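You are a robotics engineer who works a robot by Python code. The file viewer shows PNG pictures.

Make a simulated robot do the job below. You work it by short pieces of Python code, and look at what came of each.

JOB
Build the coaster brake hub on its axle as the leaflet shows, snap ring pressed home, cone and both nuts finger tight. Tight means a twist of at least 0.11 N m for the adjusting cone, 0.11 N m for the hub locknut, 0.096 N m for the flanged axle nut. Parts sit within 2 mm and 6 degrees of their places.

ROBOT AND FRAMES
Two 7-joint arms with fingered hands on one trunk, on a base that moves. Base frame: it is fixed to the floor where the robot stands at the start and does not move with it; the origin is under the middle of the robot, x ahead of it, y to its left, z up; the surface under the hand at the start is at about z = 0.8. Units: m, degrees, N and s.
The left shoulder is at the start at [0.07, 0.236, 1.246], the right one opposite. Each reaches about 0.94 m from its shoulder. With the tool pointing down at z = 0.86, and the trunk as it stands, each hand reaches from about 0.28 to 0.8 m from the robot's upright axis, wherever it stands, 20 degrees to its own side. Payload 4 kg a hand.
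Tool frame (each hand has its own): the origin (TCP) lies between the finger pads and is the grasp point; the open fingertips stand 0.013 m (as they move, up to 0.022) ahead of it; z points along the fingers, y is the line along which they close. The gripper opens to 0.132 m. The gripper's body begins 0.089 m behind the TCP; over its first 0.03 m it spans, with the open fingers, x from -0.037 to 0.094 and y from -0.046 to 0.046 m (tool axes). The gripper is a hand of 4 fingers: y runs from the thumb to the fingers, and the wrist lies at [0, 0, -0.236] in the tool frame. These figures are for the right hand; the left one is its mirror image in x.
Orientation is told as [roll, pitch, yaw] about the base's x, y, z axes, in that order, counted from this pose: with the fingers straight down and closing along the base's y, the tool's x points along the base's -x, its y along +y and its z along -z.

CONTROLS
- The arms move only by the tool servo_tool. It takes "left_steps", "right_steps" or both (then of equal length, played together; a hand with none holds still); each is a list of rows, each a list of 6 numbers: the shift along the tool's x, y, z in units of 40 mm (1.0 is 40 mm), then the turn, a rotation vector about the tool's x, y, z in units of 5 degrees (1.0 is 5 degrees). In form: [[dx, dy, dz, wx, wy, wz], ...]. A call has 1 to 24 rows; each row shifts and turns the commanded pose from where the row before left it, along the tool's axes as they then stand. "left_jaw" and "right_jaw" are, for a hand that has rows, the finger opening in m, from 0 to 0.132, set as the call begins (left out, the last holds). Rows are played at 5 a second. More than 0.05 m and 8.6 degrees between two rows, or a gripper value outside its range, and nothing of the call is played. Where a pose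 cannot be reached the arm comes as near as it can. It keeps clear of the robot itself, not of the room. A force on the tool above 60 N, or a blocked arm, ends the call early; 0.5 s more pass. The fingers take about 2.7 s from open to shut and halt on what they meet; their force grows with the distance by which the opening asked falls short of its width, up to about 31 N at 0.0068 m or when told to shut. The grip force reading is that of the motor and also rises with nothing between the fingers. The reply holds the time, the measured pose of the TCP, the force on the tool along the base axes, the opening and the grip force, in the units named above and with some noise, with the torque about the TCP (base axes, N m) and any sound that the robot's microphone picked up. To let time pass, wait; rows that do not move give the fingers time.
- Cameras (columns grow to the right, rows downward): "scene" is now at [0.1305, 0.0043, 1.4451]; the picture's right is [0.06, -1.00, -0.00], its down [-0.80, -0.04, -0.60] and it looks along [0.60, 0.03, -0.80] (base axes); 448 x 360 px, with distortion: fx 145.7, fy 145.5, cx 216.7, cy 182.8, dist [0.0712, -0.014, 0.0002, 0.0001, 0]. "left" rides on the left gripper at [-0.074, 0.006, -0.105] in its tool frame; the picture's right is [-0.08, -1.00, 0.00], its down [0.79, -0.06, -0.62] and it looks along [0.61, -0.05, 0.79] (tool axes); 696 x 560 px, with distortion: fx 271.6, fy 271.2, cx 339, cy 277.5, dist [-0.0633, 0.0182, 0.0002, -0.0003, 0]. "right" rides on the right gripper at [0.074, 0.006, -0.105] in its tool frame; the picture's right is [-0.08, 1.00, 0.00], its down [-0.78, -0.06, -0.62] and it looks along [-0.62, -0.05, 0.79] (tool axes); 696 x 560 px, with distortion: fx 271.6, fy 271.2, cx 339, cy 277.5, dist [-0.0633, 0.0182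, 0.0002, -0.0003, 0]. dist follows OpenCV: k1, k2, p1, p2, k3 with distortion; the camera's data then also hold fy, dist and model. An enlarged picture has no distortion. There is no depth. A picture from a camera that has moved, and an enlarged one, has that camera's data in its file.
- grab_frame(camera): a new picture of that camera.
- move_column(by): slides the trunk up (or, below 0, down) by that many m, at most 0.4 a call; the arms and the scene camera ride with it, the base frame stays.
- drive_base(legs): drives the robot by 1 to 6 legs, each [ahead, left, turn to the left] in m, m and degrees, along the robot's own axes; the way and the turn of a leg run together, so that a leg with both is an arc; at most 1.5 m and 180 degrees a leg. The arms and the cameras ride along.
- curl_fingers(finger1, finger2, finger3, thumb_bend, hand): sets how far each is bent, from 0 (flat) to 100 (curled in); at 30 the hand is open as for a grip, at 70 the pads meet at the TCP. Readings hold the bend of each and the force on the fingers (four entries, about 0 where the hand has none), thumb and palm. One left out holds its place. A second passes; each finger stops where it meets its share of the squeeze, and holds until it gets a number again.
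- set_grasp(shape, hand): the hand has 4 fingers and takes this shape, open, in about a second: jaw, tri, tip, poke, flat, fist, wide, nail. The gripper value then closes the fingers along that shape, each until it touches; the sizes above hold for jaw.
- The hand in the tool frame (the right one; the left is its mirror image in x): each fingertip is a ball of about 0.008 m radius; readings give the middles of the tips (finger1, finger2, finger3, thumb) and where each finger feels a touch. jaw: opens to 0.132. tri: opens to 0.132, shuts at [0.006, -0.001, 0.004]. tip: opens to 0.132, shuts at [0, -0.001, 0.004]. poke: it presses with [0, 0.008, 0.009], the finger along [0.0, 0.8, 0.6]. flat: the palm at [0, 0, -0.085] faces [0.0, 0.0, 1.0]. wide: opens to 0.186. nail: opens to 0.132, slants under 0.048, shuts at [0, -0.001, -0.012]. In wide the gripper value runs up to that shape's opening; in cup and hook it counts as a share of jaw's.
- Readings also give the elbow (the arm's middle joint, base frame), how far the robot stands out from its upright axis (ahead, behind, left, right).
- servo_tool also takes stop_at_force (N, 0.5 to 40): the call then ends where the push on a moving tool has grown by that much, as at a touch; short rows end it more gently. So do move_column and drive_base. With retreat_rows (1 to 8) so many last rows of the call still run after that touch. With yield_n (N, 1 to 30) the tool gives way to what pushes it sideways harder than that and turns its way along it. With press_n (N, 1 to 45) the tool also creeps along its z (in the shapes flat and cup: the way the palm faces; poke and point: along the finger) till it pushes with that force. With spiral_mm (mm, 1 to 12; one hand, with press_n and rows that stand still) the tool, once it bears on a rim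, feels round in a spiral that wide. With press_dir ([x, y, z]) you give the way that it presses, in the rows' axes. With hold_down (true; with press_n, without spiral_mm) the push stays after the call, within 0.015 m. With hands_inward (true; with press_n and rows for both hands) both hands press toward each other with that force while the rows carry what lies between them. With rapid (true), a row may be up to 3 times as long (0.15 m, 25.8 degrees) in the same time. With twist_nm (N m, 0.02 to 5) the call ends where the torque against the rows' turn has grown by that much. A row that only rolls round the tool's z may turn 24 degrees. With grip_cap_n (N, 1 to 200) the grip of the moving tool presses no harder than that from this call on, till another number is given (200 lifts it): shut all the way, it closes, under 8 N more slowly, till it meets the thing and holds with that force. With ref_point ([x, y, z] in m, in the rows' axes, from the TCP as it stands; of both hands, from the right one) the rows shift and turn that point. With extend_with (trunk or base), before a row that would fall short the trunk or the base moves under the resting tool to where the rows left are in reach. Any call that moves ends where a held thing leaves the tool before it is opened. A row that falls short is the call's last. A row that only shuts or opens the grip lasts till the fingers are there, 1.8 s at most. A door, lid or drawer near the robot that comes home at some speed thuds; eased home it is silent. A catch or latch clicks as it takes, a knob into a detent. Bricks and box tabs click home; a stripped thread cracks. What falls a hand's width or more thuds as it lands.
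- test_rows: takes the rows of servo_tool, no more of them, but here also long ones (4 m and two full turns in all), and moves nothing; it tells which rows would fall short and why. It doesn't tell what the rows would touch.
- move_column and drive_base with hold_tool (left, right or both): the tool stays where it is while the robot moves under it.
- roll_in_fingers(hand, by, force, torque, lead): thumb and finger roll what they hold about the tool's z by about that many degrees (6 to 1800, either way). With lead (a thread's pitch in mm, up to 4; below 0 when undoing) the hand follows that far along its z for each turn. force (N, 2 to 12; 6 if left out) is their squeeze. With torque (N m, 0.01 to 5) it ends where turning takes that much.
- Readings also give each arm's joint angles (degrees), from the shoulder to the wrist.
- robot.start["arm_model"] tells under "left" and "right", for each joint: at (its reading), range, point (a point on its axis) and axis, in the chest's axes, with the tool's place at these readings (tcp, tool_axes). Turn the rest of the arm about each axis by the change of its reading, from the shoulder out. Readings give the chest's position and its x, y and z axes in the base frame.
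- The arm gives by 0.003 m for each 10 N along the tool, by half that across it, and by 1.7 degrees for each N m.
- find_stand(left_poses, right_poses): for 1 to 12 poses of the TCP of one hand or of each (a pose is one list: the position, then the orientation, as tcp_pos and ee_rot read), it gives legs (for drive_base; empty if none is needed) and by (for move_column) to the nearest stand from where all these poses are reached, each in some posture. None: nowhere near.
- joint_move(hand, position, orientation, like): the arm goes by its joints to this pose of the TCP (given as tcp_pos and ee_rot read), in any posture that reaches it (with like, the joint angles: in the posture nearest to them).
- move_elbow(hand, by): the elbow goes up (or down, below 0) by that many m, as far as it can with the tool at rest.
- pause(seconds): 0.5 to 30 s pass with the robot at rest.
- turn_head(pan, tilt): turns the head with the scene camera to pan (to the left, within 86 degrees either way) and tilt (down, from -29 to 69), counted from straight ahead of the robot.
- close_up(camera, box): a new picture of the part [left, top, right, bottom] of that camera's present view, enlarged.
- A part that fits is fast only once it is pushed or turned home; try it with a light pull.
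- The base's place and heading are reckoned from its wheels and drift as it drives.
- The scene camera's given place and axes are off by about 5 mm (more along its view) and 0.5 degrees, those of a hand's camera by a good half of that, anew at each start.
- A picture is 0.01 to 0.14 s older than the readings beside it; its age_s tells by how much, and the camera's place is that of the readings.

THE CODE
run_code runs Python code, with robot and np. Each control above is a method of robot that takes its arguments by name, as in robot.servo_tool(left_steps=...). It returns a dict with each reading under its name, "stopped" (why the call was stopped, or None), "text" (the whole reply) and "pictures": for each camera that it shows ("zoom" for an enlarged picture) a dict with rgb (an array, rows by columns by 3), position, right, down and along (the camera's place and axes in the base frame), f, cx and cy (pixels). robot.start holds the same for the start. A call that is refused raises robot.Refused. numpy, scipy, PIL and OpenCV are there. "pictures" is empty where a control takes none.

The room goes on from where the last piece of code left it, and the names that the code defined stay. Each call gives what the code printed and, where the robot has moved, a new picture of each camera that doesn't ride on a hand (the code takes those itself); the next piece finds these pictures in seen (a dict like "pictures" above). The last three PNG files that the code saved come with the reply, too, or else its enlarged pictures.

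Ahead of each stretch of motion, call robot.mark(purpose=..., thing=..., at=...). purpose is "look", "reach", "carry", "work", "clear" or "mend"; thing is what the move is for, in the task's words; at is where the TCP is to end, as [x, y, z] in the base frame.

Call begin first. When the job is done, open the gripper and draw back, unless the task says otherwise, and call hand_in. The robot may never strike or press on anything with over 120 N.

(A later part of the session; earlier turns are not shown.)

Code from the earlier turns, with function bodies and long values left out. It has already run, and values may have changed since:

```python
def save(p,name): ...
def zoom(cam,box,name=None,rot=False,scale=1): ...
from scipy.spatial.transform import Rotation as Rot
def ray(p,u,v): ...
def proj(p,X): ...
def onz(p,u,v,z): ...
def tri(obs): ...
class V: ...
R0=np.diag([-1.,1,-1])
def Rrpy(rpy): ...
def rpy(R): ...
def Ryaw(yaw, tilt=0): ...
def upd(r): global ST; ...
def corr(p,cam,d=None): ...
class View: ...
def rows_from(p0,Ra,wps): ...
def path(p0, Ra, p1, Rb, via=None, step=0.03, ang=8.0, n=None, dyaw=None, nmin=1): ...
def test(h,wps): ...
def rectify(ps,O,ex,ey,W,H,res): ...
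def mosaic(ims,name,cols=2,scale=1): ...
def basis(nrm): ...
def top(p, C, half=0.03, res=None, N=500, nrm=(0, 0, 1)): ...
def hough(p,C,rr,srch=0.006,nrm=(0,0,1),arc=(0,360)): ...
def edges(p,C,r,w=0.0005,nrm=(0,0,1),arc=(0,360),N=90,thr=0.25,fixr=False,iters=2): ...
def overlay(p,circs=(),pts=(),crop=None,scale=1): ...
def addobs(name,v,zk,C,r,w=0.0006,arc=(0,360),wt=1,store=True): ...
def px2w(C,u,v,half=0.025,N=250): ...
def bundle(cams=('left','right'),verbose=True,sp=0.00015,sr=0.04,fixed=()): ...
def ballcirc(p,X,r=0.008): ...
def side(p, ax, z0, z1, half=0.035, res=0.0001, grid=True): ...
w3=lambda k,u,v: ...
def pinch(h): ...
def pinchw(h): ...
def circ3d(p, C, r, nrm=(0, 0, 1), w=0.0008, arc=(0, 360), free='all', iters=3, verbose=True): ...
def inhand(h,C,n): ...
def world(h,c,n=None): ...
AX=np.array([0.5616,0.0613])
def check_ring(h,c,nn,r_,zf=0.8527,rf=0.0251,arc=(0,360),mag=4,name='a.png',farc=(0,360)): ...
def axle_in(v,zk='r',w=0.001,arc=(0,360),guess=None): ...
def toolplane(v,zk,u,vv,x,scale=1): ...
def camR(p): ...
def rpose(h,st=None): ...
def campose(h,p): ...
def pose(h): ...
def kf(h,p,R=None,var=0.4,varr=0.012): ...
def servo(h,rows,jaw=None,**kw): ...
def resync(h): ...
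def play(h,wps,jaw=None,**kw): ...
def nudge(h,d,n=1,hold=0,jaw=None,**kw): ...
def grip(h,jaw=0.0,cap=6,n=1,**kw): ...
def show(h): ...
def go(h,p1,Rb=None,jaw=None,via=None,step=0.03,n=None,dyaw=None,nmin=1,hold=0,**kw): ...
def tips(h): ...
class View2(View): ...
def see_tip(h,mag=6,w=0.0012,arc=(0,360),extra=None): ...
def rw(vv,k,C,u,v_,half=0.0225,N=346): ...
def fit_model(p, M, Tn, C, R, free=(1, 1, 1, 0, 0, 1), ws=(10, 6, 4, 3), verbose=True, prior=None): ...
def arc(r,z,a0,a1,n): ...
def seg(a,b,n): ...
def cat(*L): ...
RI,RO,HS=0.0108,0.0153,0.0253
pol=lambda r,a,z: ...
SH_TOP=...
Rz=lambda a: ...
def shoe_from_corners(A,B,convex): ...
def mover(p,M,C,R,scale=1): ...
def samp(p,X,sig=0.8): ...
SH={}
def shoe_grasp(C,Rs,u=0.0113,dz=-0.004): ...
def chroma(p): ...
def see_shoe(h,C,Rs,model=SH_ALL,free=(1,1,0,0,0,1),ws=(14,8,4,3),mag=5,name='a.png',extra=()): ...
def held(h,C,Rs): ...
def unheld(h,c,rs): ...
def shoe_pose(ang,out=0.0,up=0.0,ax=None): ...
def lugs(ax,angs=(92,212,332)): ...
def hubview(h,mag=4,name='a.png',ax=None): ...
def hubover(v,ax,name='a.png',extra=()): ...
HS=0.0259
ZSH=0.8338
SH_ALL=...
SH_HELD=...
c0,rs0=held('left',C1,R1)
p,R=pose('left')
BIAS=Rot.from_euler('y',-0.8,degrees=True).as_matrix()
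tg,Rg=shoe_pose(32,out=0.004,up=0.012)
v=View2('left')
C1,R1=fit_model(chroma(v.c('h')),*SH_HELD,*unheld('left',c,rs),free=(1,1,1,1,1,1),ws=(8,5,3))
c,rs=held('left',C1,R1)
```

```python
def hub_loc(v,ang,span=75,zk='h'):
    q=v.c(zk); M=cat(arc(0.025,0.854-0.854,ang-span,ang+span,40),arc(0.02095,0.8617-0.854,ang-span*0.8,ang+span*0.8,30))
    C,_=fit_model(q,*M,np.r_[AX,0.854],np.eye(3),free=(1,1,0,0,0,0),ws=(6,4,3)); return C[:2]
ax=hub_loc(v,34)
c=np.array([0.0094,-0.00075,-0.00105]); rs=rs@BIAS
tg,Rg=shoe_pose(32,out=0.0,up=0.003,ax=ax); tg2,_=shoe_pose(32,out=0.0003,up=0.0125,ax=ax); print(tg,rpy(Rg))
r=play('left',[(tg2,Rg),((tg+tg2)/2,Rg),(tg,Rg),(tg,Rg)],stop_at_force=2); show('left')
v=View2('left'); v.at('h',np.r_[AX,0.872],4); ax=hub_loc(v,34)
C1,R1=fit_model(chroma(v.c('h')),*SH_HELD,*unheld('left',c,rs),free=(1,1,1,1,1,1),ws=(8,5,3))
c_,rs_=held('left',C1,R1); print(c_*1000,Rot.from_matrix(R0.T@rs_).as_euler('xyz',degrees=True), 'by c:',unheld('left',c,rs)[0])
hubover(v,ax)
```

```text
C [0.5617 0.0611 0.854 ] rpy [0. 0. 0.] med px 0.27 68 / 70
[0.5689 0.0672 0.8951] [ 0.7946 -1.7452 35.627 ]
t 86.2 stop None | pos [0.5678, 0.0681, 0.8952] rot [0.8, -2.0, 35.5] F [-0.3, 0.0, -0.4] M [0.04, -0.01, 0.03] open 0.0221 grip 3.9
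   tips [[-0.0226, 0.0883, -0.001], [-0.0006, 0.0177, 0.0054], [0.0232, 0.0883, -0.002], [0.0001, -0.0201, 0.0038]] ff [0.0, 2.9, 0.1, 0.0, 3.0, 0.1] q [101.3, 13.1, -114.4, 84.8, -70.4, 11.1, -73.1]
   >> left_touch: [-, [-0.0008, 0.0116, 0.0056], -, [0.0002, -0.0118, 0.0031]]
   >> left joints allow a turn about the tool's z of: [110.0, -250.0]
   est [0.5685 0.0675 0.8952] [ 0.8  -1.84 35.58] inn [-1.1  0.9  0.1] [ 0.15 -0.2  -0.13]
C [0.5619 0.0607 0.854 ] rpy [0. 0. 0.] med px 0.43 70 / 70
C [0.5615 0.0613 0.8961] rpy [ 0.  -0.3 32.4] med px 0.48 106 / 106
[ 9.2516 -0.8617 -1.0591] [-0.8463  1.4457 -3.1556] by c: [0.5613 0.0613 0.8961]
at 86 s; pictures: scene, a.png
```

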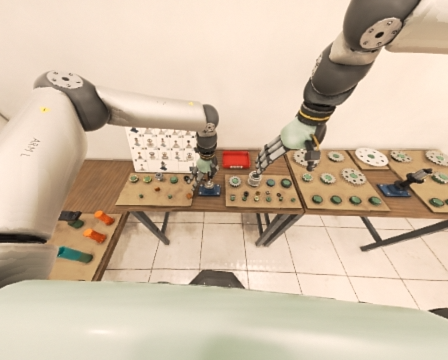

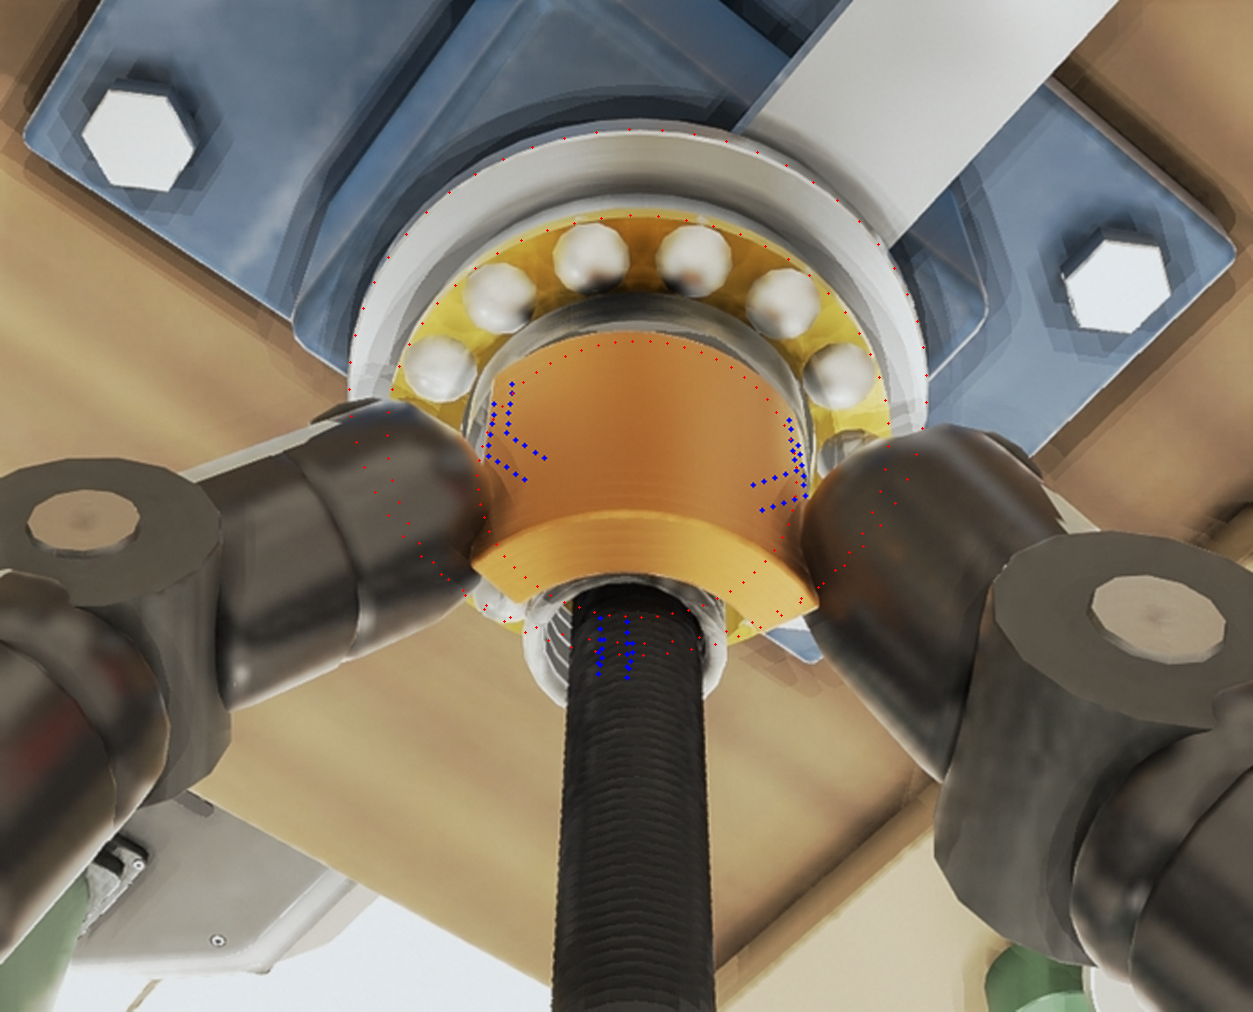

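```python
p,R=pose('left'); d=np.array([0.00015,-0.00025,0])
r=play('left',[(p+d+[0,0,-z],R) for z in (0.001,0.002,0.0028,0.0035)]+[(p+d+[0,0,-0.0035],R)]*2,stop_at_force=1.5); show('left')
def shoe_state(ang,name='a.png'):
    v=View2('left'); v.at('h',np.r_[AX,0.872],4); ax=hub_loc(v,ang)
    C1,R1=fit_model(chroma(v.c('h')),*SH_HELD,*unheld('left',c,rs),free=(1,1,1,1,1,1),ws=(10,8,5,3))
    c_,rs_=held('left',C1,R1); print('in hand',c_*1000,Rot.from_matrix(R0.T@rs_).as_euler('xyz',degrees=True)); print('rad,tan mm',(Rz(ang).T@np.r_[C1[:2]-ax,0]*1000)[:2],'tilt',Rot.from_matrix(Rz(ang).T@R1).as_euler('xyz',degrees=True))
    hubover(v,ax,name); return v,ax,C1,R1
v,ax,C1,R1=shoe_state(32)
```

```text
t 87.6 stop None | pos [0.5689, 0.0676, 0.8931] rot [0.8, -1.9, 35.5] F [-0.2, 0.4, 0.2] M [-0.04, -0.02, -0.01] open 0.0221 grip 4.4
   tips [[-0.0226, 0.0883, -0.001], [-0.0006, 0.0177, 0.0054], [0.0232, 0.0883, -0.002], [0.0001, -0.0201, 0.0038]] ff [0.1, 3.0, 0.0, 0.1, 2.9, 0.0] q [100.9, 12.9, -114.5, 84.4, -70.2, 10.9, -73.2]
   >> left_touch: [-, [-0.0009, 0.011, 0.0051], -, [-0.0004, -0.0124, 0.0027]]
   >> left joints allow a turn about the tool's z of: [110.0, -250.0]
   est [0.5687 0.0673 0.8922] [ 0.78 -1.85 35.52] inn [0.2 0.4 1.2] [ 0.06 -0.05 -0.03]
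C [0.5618 0.0612 0.854 ] rpy [0. 0. 0.] med px 0.48 70 / 70
C [0.5637 0.0631 0.8976] rpy [-0.4  0.9 30.1] med px 0.61 103 / 106
in hand [ 6.5081 -0.4553 -5.6088] [-1.3479  2.6939 -5.4485]
rad,tan mm [2.6239 0.564 ] tilt [-0.3902  0.9317 -1.9086]
at 88 s; pictures: scene, a.png
```

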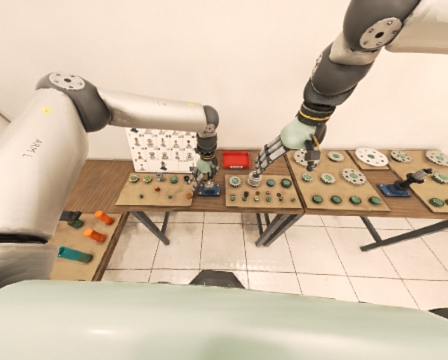

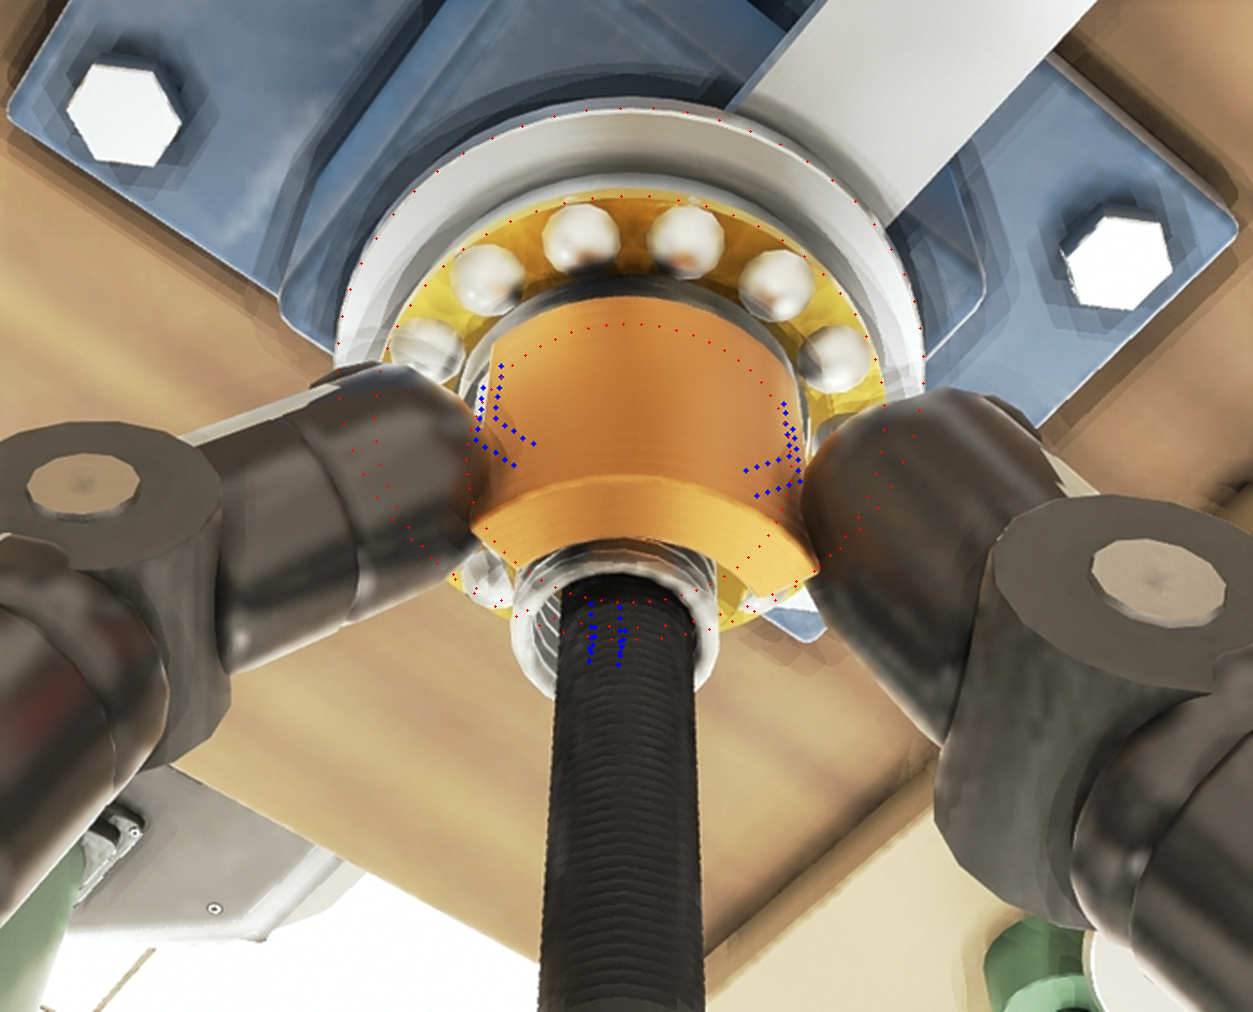

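```python
p,R=pose('left')
r=play('left',[(p+[0,0,-z],R) for z in (0.0006,0.0012,0.0012,0.0012,0.0012)],stop_at_force=1.5); show('left')
def shoe_state(ang,name='a.png'):
    v=View2('left'); v.at('h',np.r_[AX,0.872],4); ax=hub_loc(v,ang)
    C1,R1=fit_model(chroma(v.c('h')),*SH_HELD,*unheld('left',c,rs),free=(1,1,0,1,1,1),ws=(8,5,3))
    c_,rs_=held('left',C1,R1); print('in hand',c_*1000,Rot.from_matrix(R0.T@rs_).as_euler('xyz',degrees=True)); print('rad,tan mm',(Rz(ang).T@np.r_[C1[:2]-ax,0]*1000)[:2],'tilt',Rot.from_matrix(Rz(ang).T@R1).as_euler('xyz',degrees=True))
    hubover(v,ax,name); return v,ax,C1,R1
v,ax,C1,R1=shoe_state(32)
```

```text
t 88.8 stop None | pos [0.569, 0.0678, 0.8927] rot [0.7, -1.9, 35.5] F [-0.5, -0.4, 1.4] M [-0.01, -0.02, 0.01] open 0.0222 grip 3.8
   tips [[-0.0226, 0.0883, -0.001], [0.0001, 0.0166, 0.005], [0.0232, 0.0883, -0.002], [0.0001, -0.0201, 0.0038]] ff [0.0, 3.2, 0.0, 0.0, 3.2, 0.1] q [100.8, 12.9, -114.6, 84.4, -70.1, 10.9, -73.2]
   >> left_touch: [-, [-0.0011, 0.0114, 0.0044], -, [-0.0006, -0.012, 0.0029]]
   >> left joints allow a turn about the tool's z of: [110.0, -250.0]
   est [0.5689 0.0675 0.8913] [ 0.76 -1.86 35.5 ] inn [0.1 0.4 1.7] [-0.04 -0.09  0.  ]
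C [0.562  0.0613 0.854 ] rpy [0. 0. 0.] med px 0.06 70 / 70
C [0.5617 0.0613 0.8922] rpy [-0.2 -0.4 31.9] med px 0.51 106 / 106
in hand [ 9.5968 -0.8077 -1.0571] [-1.0565  1.4392 -3.5576]
rad,tan mm [-0.2863  0.1834] tilt [-0.1767 -0.3652 -0.0583]
at 89 s; pictures: scene, a.png
```

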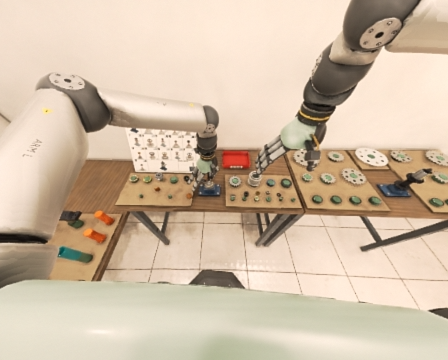

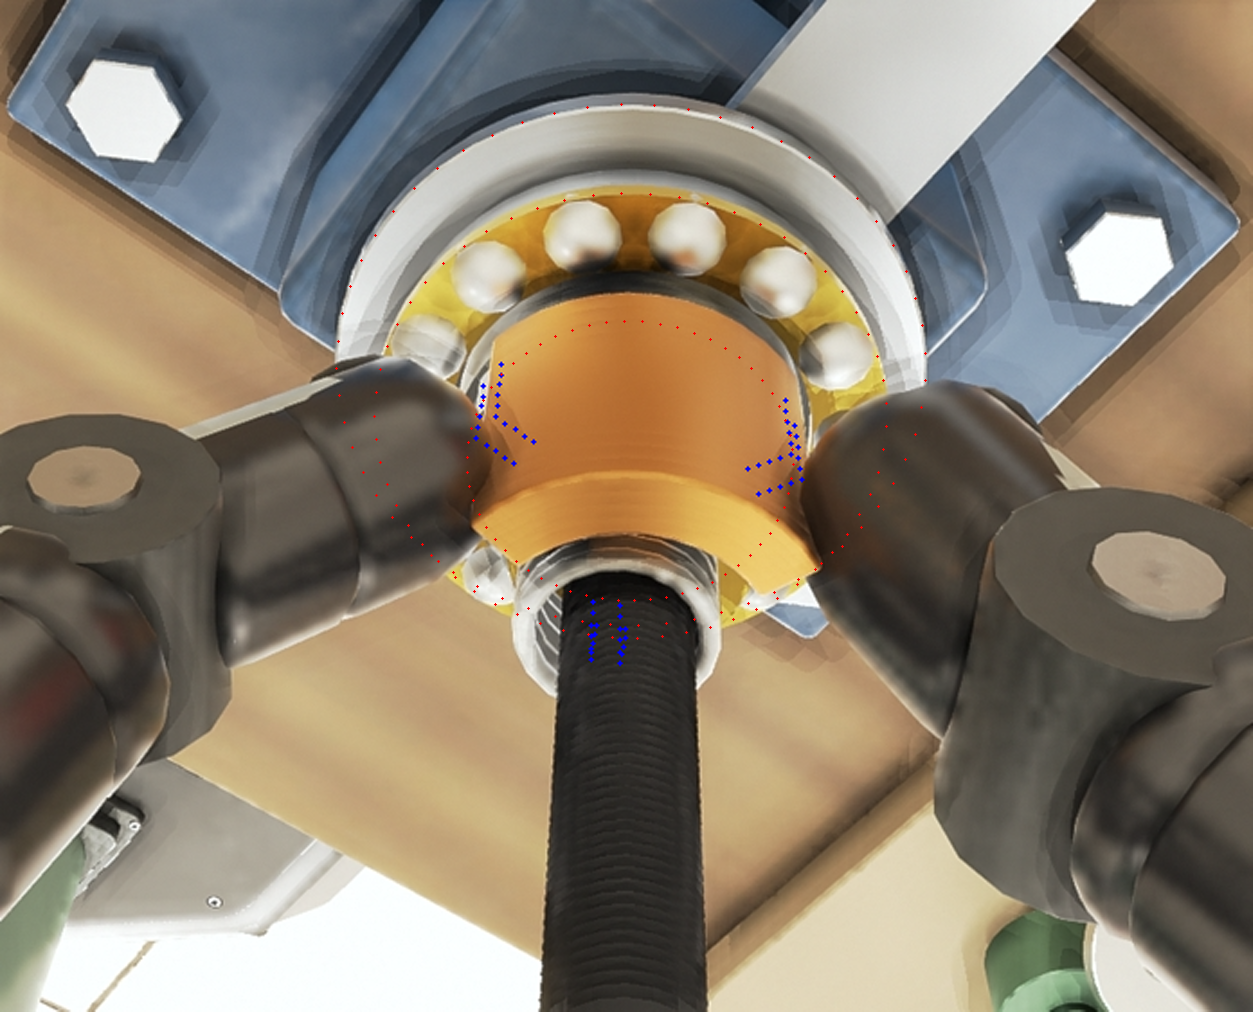

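```python
robot.mark(purpose='clear',thing='first brake shoe',at=[0.59,0.12,0.92])
r=grip('left',0.034,4)
v,ax,C1,R1=shoe_state(32)
```

```text
t 90.3 stop None | pos [0.5688, 0.0675, 0.8913] rot [0.8, -1.8, 35.5] F [0.7, 0.7, 0.4] M [-0.04, 0.02, -0.03] open 0.0345 grip 0.0
   tips [[-0.0225, 0.0974, -0.008], [0.0001, 0.0257, 0.0054], [0.0228, 0.1021, -0.0108], [0.0005, -0.0262, 0.0043]] ff [0.1, 0.0, 0.0, 0.1, 0.0, 0.0] q [100.8, 12.9, -114.6, 84.4, -70.1, 10.9, -73.2]
   >> left joints allow a turn about the tool's z of: [110.0, -250.0]
   est [0.569  0.0675 0.8914] [ 0.78 -1.84 35.48] inn [-0.2 -0.  -0.1] [-0.    0.06  0.02]
C [0.562  0.0611 0.854 ] rpy [0. 0. 0.] med px 0.48 69 / 70
C [0.5614 0.061  0.8921] rpy [-0.1 -0.9 32.2] med px 0.52 106 / 106
in hand [10.0776 -0.8959 -1.0737] [-1.0043  0.8432 -3.2689]
rad,tan mm [-0.5474  0.2692] tilt [-0.1151 -0.9399  0.2293]
at 90 s; pictures: scene, a.png
```

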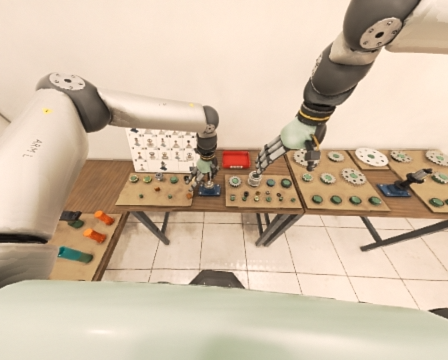

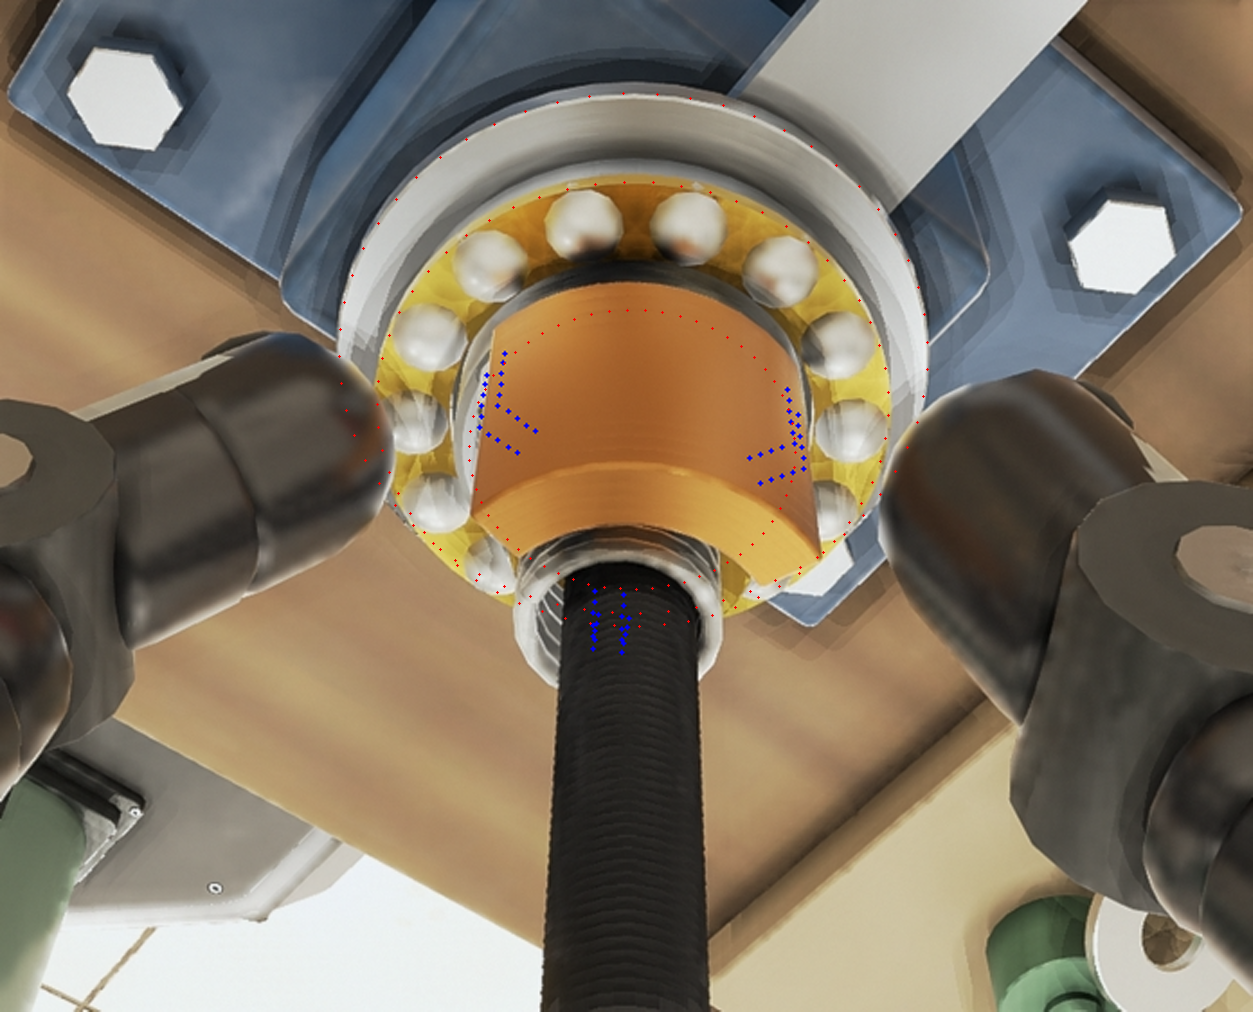

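```python
SH['shoe2'][0][2]=ZSH
tg,Rg=shoe_grasp(*SH['shoe2'],u=0.0098)
robot.mark(purpose='reach',thing='second brake shoe',at=list(map(float,tg)))
p,R=pose('left'); u32=Rz(32)[:,0]
w1=[(p+0.003*u32+[0,0,0.008],R),(p+0.016*u32+[0,0,0.02],R),(p+0.032*u32+[-0.004,0.012,0.026],Ryaw(42))]
w2=path(w1[-1][0],w1[-1][1],tg+[0,0,0.022],Rg,via=[[0.585,0.16,0.918],[0.545,0.305,0.905]],n=20,dyaw=160)
test('left',w1+w2)
r=play('left',w1+w2+[w2[-1]]); show('left')
v,Cs,Rs=see_shoe('left',*SH['shoe2'],ws=(30,16,8,4,3))
```

```text
every row is in reach
left fingertips at the last pose, as now bent (base frame): [[0.556, 0.226, 0.862], [0.55, 0.302, 0.849], [0.6, 0.239, 0.865], [0.531, 0.349, 0.85]]
t 96.3 stop None | pos [0.5398, 0.3257, 0.8533] rot [0.2, -0.3, -158.0] F [-0.2, -0.2, 0.6] M [0.0, -0.02, 0.0] open 0.0346 grip 0.0
   tips [[-0.0229, 0.103, -0.0114], [0.0001, 0.0257, 0.0054], [0.0226, 0.1007, -0.0109], [0.0005, -0.0262, 0.0043]] ff [0.1, 0.0, 0.0, 0.0, 0.0, 0.0] q [95.8, 49.5, -112.8, 93.3, -71.2, 2.9, 65.5]
   >> left joints allow a turn about the tool's z of: [240.0, -110.0]
   est [0.5401 0.3256 0.8537] [   0.18   -0.28 -157.99] inn [-1.6  0.4 -2.3] [-0.3   0.2  -0.12]
C [0.5498 0.3318 0.8338] rpy [   0.     0.  -157.8] med px 0.88 106 / 106
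at 96 s; pictures: scene, a.png
```

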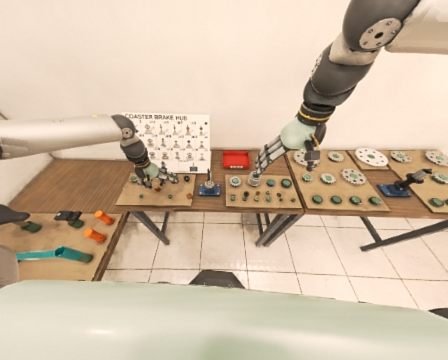

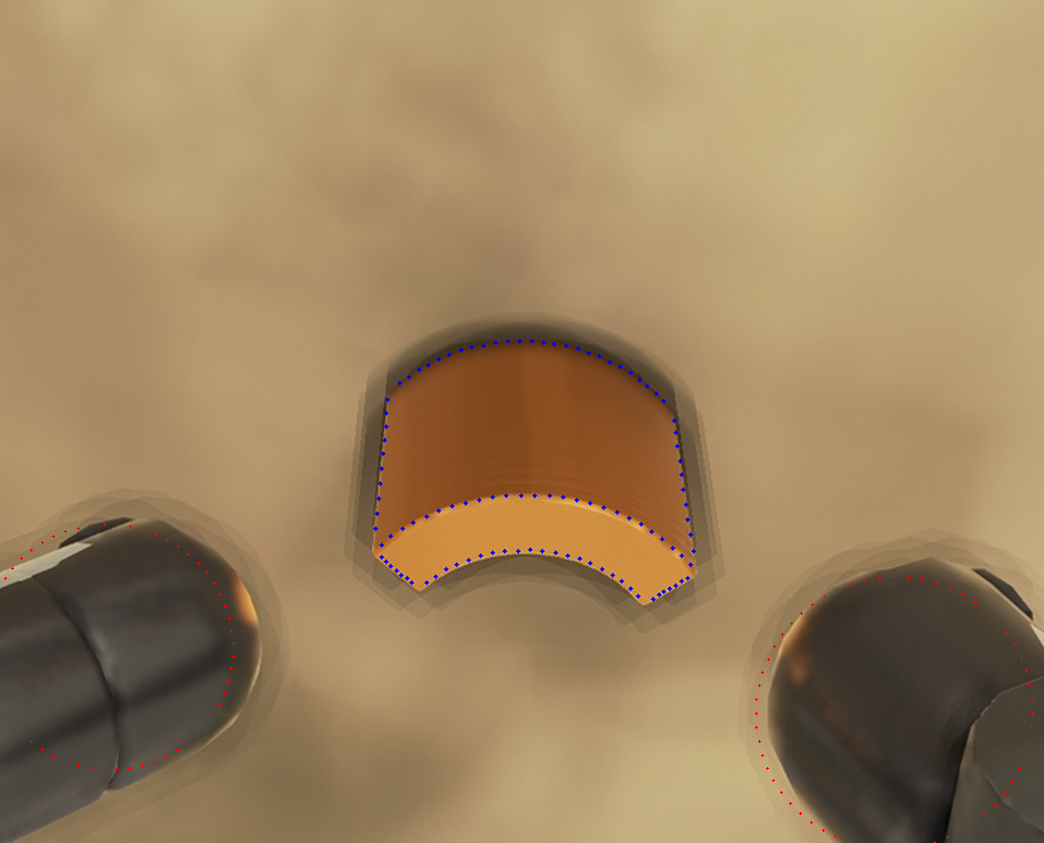

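```python
tg,Rg=shoe_grasp(Cs,Rs,u=0.0101,dz=-0.003)
r=go('left',tg,Rg,n=3,hold=1)
v,C1,R1=see_shoe('left',Cs,Rs); print('in tool',held('left',C1,R1)[0]*1000)
C2,R2=fit_model(chroma(v.c('s')),*SH_ALL,C1,R1,free=(1,1,1,0,0,1),ws=(4,3)); print('in tool',held('left',C2,R2)[0]*1000)
```

```text
t 97.3 stop None | pos [0.5406, 0.3273, 0.8347] rot [-0.1, 0.2, -157.5] F [0.0, 0.0, -0.2] M [0.0, 0.03, 0.01] open 0.0346 grip 0.1
   tips [[-0.0229, 0.103, -0.0114], [0.0001, 0.0257, 0.0054], [0.0226, 0.1007, -0.0109], [0.0005, -0.0262, 0.0043]] ff [0.1, 0.1, 0.0, 0.0, 0.0, 0.0] q [93.5, 49.0, -113.2, 92.4, -69.2, 1.0, 65.6]
   >> left joints allow a turn about the tool's z of: [240.0, -110.0]
   est [0.5408 0.327  0.8346] [  -0.04    0.08 -157.7 ] inn [-0.3  0.4  0.1] [ 0.17 -0.15  0.34]
C [0.55   0.3321 0.8338] rpy [   0.     0.  -158.1] med px 0.9 106 / 106
in tool [10.107  -0.9889  0.8279]
C [0.5499 0.3321 0.834 ] rpy [   0.     0.  -157.8] med px 0.46 106 / 106
in tool [10.0538 -1.0258  0.5932]
at 97 s; pictures: scene, a.png
```

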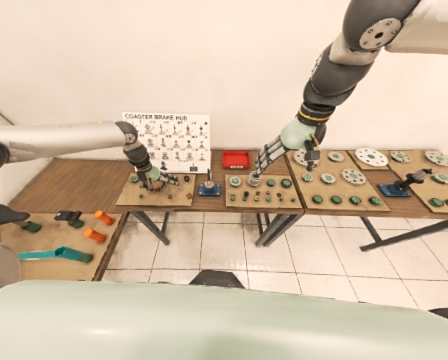

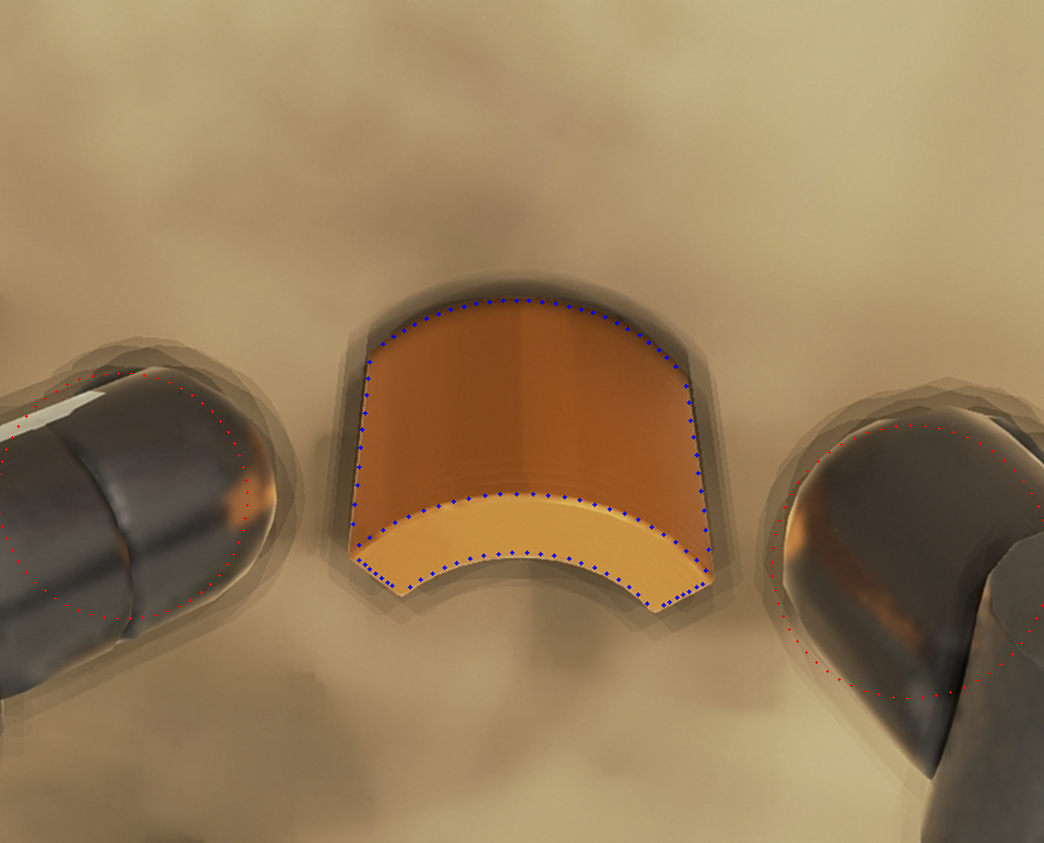

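```python
r=grip('left',0.0185,4,n=1)
v,C1,R1=see_shoe('left',C1,R1,SH_HELD,free=(1,1,0,1,1,1),ws=(8,5,3)); c,rs=held('left',C1,R1); print('in hand',c*1000,Rot.from_matrix(R0.T@rs).as_euler('xyz',degrees=True))
```

```text
t 98.6 stop None | pos [0.5405, 0.3272, 0.835] rot [-0.1, 0.3, -157.6] F [0.6, -0.3, 0.1] M [0.03, -0.03, 0.03] open 0.0225 grip 3.7
   tips [[-0.0223, 0.0929, -0.005], [-0.0007, 0.0192, 0.0046], [0.0226, 0.0915, -0.003], [0.0006, -0.0206, 0.0026]] ff [0.1, 2.7, 0.1, 0.1, 2.8, 0.0] q [93.5, 49.1, -113.2, 92.4, -69.3, 1.0, 65.6]
   >> left_touch: [-, [-0.0003, 0.0118, 0.0052], -, [-0.0005, -0.0124, 0.0039]]
   >> left joints allow a turn about the tool's z of: [240.0, -110.0]
   est [0.5409 0.3273 0.8347] [  -0.06    0.2  -157.62] inn [-0.5 -0.2  0.4] [ 0.1  -0.12  0.02]
C [0.5504 0.332  0.8338] rpy [  -0.2    1.3 -158. ] med px 0.35 106 / 106
in hand [10.4001 -0.6474  0.9381] [-0.1219  1.0777 -0.4599]
at 99 s; pictures: scene, a.png
```

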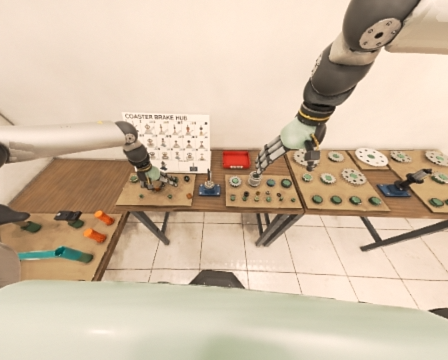

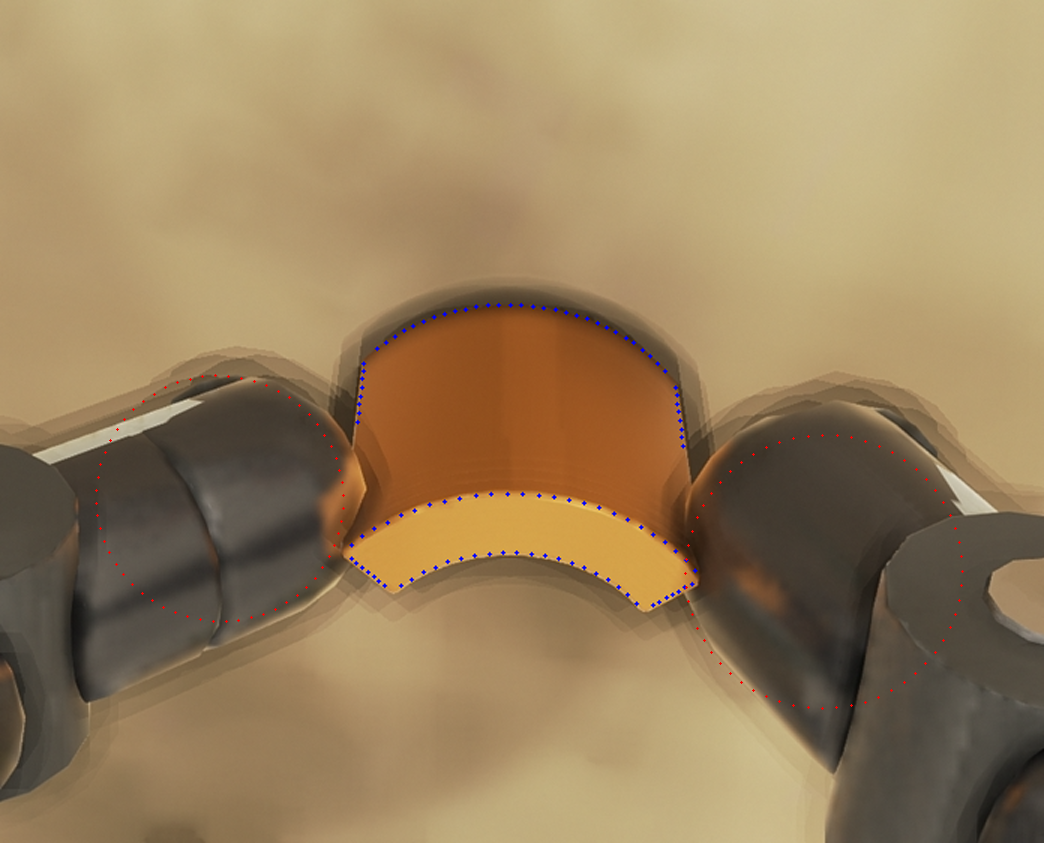

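```python
robot.mark(purpose='carry',thing='second brake shoe',at=[0.562,0.051,0.894])
c=np.array([0.0102,-0.0007,0.0007]); rs=rs@BIAS
tg,Rg=shoe_pose(272,out=0.006,up=0.013); print(tg,rpy(Rg))
p,R=pose('left')
w1=[(p+[0,0,z],R) for z in (0.003,0.010,0.024)]
w2=path(w1[-1][0],R,tg,Rg,via=[[0.543,0.30,0.90],[0.555,0.16,1.012],[0.5625,0.030,1.012],[0.5625,0.036,0.93]],n=20)
test('left',w1+w2)
print(np.array([w[0] for w in w2]))
```

```text
[0.5629 0.0451 0.9067] [  0.1196  -0.2786 -87.5424]
every row is in reach
left fingertips at the last pose, as now bent (base frame): [[0.656, 0.025, 0.911], [0.581, 0.045, 0.901], [0.653, 0.071, 0.909], [0.542, 0.043, 0.903]]
[[0.5416 0.3194 0.8709]
 [0.5423 0.3094 0.8847]
 [0.5433 0.297  0.8993]
 [0.5446 0.2817 0.9137]
 [0.5461 0.2644 0.9282]
 [0.5476 0.2458 0.9434]
 [0.5493 0.2263 0.959 ]
 [0.551  0.2061 0.9751]
 [0.5528 0.1849 0.9908]
 [0.5546 0.1619 1.0041]
 [0.5563 0.1361 1.01  ]
 [0.5579 0.1098 1.0118]
 [0.5594 0.084  1.0119]
 [0.5608 0.0591 1.0095]
 [0.5621 0.0385 0.9989]
 [0.5625 0.033  0.9771]
 [0.5625 0.0343 0.9561]
 [0.5626 0.0365 0.9371]
 [0.5627 0.0402 0.9204]
 [0.5629 0.0451 0.9067]]
at 99 s; pictures: scene
```

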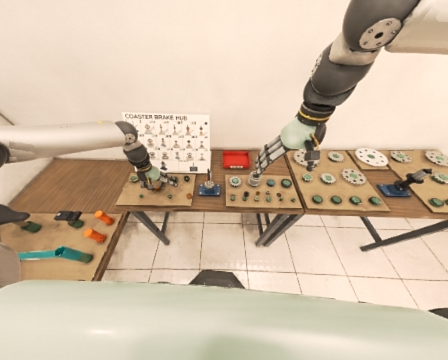

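```python
r=play('left',w1+w2+[w2[-1]]); show('left')
v,ax,C1,R1=shoe_state(272)
```

```text
t 104.5 stop None | pos [0.5611, 0.0436, 0.9067] rot [0.1, -0.4, -87.6] F [-0.2, 0.6, 0.2] M [-0.01, 0.02, -0.02] open 0.0225 grip 4.2
   tips [[-0.0231, 0.0858, -0.0002], [0.0, 0.0181, 0.0041], [0.0231, 0.0886, -0.0021], [0.0006, -0.0206, 0.0026]] ff [0.0, 2.6, 0.0, 0.0, 2.6, 0.1] q [102.4, 11.4, -114.6, 84.7, -68.5, 13.8, 165.9]
   >> left_touch: [-, [0.0009, 0.0123, 0.0057], -, [0.0, -0.0123, 0.0027]]
   >> left joints allow a turn about the tool's z of: [350.0, -10.0]
   est [0.5614 0.0438 0.9067] [  0.1   -0.38 -87.59] inn [-1.8 -1.5  0. ] [-0.12  0.01 -0.06]
C [0.5602 0.0618 0.854 ] rpy [0. 0. 0.] med px 0.95 70 / 70
C [0.5612 0.054  0.9062] rpy [  0.2   0.9 -87.4] med px 0.65 106 / 106
in hand [10.4299 -0.7364  0.6984] [0.0826 1.2822 0.1308]
rad,tan mm [7.7758 0.6666] tilt [0.2462 0.9006 0.5673]
at 105 s; pictures: scene, a.png
```

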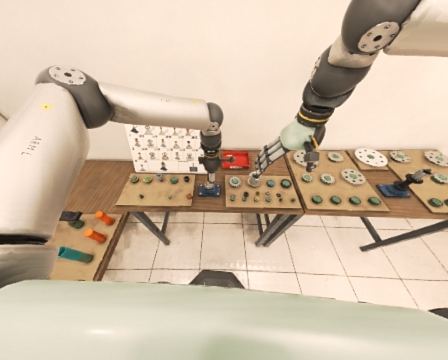

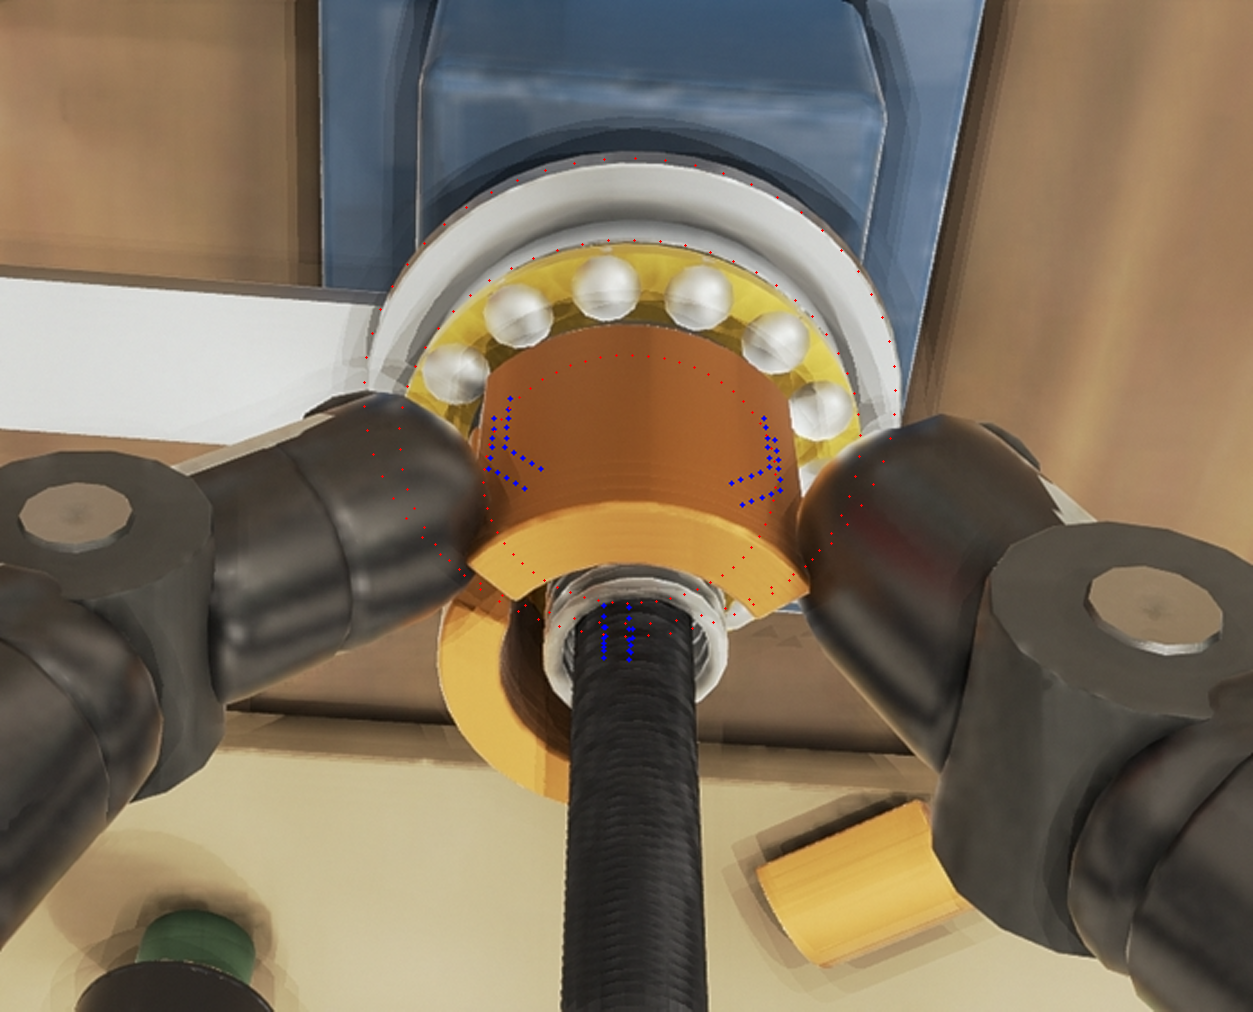

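```python
def hub_loc(v,ang,span=85,zk='h',ax0=None,zr=(0.90,0.925)):
    q=v.c(zk); ax=np.array(AX if ax0 is None else ax0,float)
    for it in range(2):
        d=np.r_[ax-q['position'][:2],0]; L=np.linalg.norm(d); d/=L; e=np.cross(d,[0,0,1]); ra=0.00476
        sil=[seg(s*e*ra*np.sqrt(1-(ra/L)**2)-d*ra*ra/L+[0,0,zr[0]-0.854],s*e*ra*np.sqrt(1-(ra/L)**2)-d*ra*ra/L+[0,0,zr[1]-0.854],20) for s in (-1,1)]
        M=cat(arc(0.025,0,ang-span,ang+span,50),*sil)
        C,_=fit_model(q,*M,np.r_[ax,0.854],np.eye(3),free=(1,1,0,0,0,0),ws=(12,6,3) if it==0 else (3,2),verbose=it==1); ax=C[:2]
    return ax
ax=hub_loc(v,272); hubover(v,ax)
c=np.array([0.0103,-0.0007,0.0007]); rs=held('left',C1,R1)[1]@BIAS
t272=Rz(272)[:2,1]
```

```text
C [0.5599 0.0621 0.854 ] rpy [0. 0. 0.] med px 0.47 87 / 90
at 105 s; pictures: a.png
```

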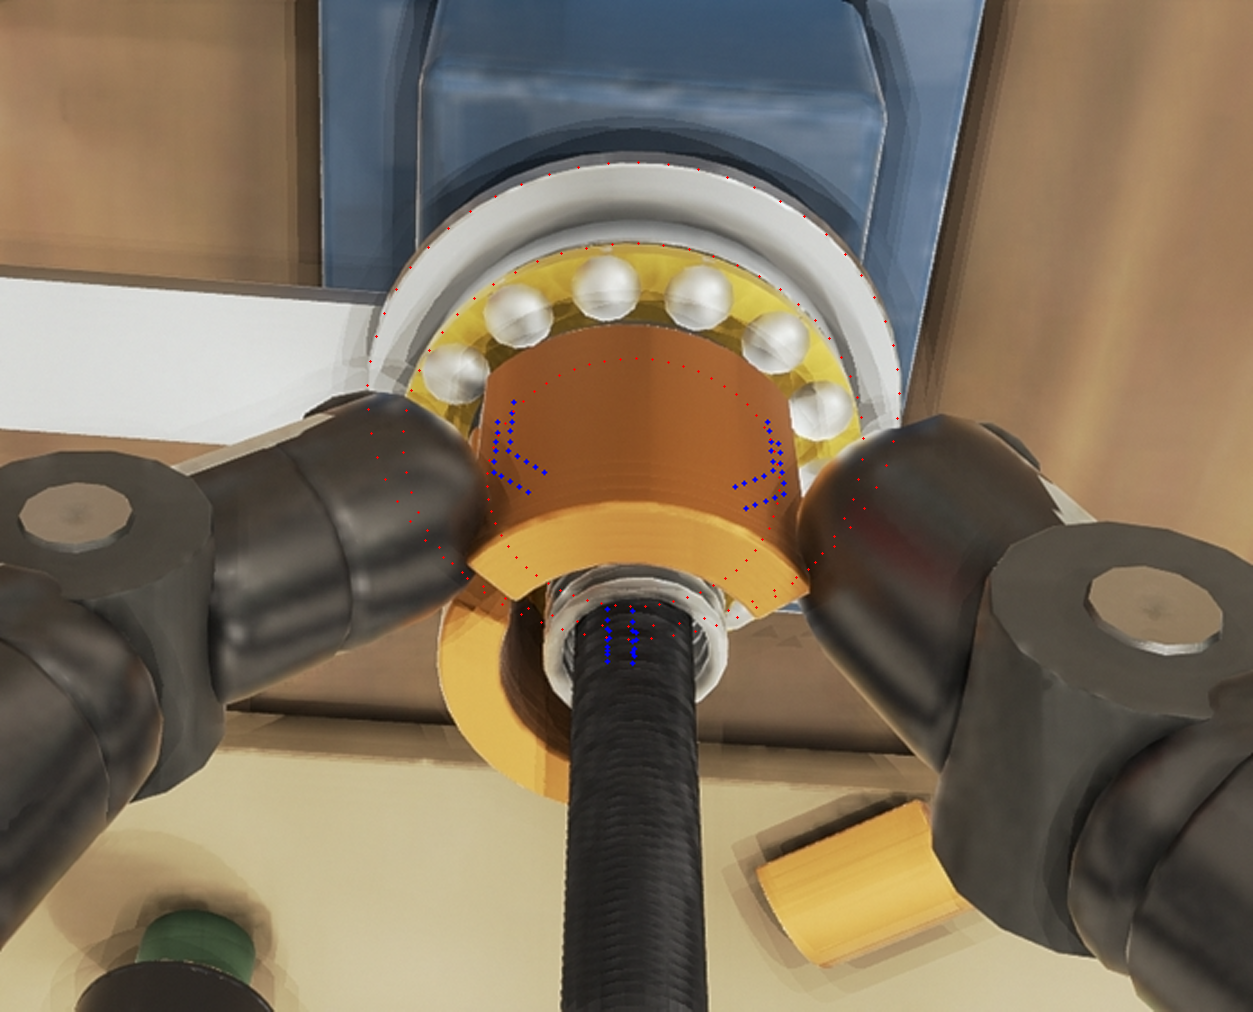

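```python
axb=ax-0.0004*t272
ws=[shoe_pose(272,out=o,up=u_,ax=axb) for o,u_ in ((0.004,0.011),(0.0016,0.008),(0.0012,0.005),(0.001,0.002),(0.001,0.002))]
r=play('left',ws,stop_at_force=2); show('left')
def shoe_state(ang,name='a.png',ax0=None):
    v=View2('left'); v.at('h',np.r_[AX,0.875],4); ax=hub_loc(v,ang,ax0=ax0)
    C1,R1=fit_model(chroma(v.c('h')),*SH_HELD,*unheld('left',c,rs),free=(1,1,0,1,1,1),ws=(8,5,3))
    c_,rs_=held('left',C1,R1); print('in hand',c_*1000,Rot.from_matrix(R0.T@rs_).as_euler('xyz',degrees=True)); print('rad,tan mm',(Rz(ang).T@np.r_[C1[:2]-ax,0]*1000)[:2],'tilt',Rot.from_matrix(Rz(ang).T@R1).as_euler('xyz',degrees=True))
    hubover(v,ax,name); return v,ax,C1,R1
v,ax,C1,R1=shoe_state(272,ax0=ax)
```

```text
t 105.7 stop None | pos [0.5597, 0.0502, 0.8957] rot [0.1, -0.4, -87.9] F [0.3, 0.4, -0.7] M [-0.05, -0.02, 0.01] open 0.0225 grip 3.9
   tips [[-0.0231, 0.0858, -0.0002], [0.0, 0.0181, 0.0041], [0.0231, 0.0886, -0.0021], [0.0006, -0.0206, 0.0026]] ff [0.1, 2.7, 0.1, 0.0, 2.6, 0.0] q [101.4, 12.3, -115.1, 85.3, -67.8, 12.7, 165.1]
   >> left_touch: [-, [0.0004, 0.0118, 0.0053], -, [0.0, -0.0122, 0.0026]]
   >> left joints allow a turn about the tool's z of: [350.0, -10.0]
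   est [0.5603 0.0506 0.8957] [ -0.01  -0.45 -88.04] inn [-0.8 -0.6  0. ] [ 0.09 -0.18  0.23]
C [0.5598 0.0619 0.854 ] rpy [0. 0. 0.] med px 0.49 86 / 90
C [0.5599 0.061  0.8952] rpy [  0.1   0.7 -88.2] med px 0.52 106 / 106
in hand [10.4582 -0.6326  0.6988] [ 0.0725  1.1319 -0.2074]
rad,tan mm [0.9738 0.0746] tilt [ 0.1049  0.6987 -0.2367]
at 106 s; pictures: scene, a.png
```

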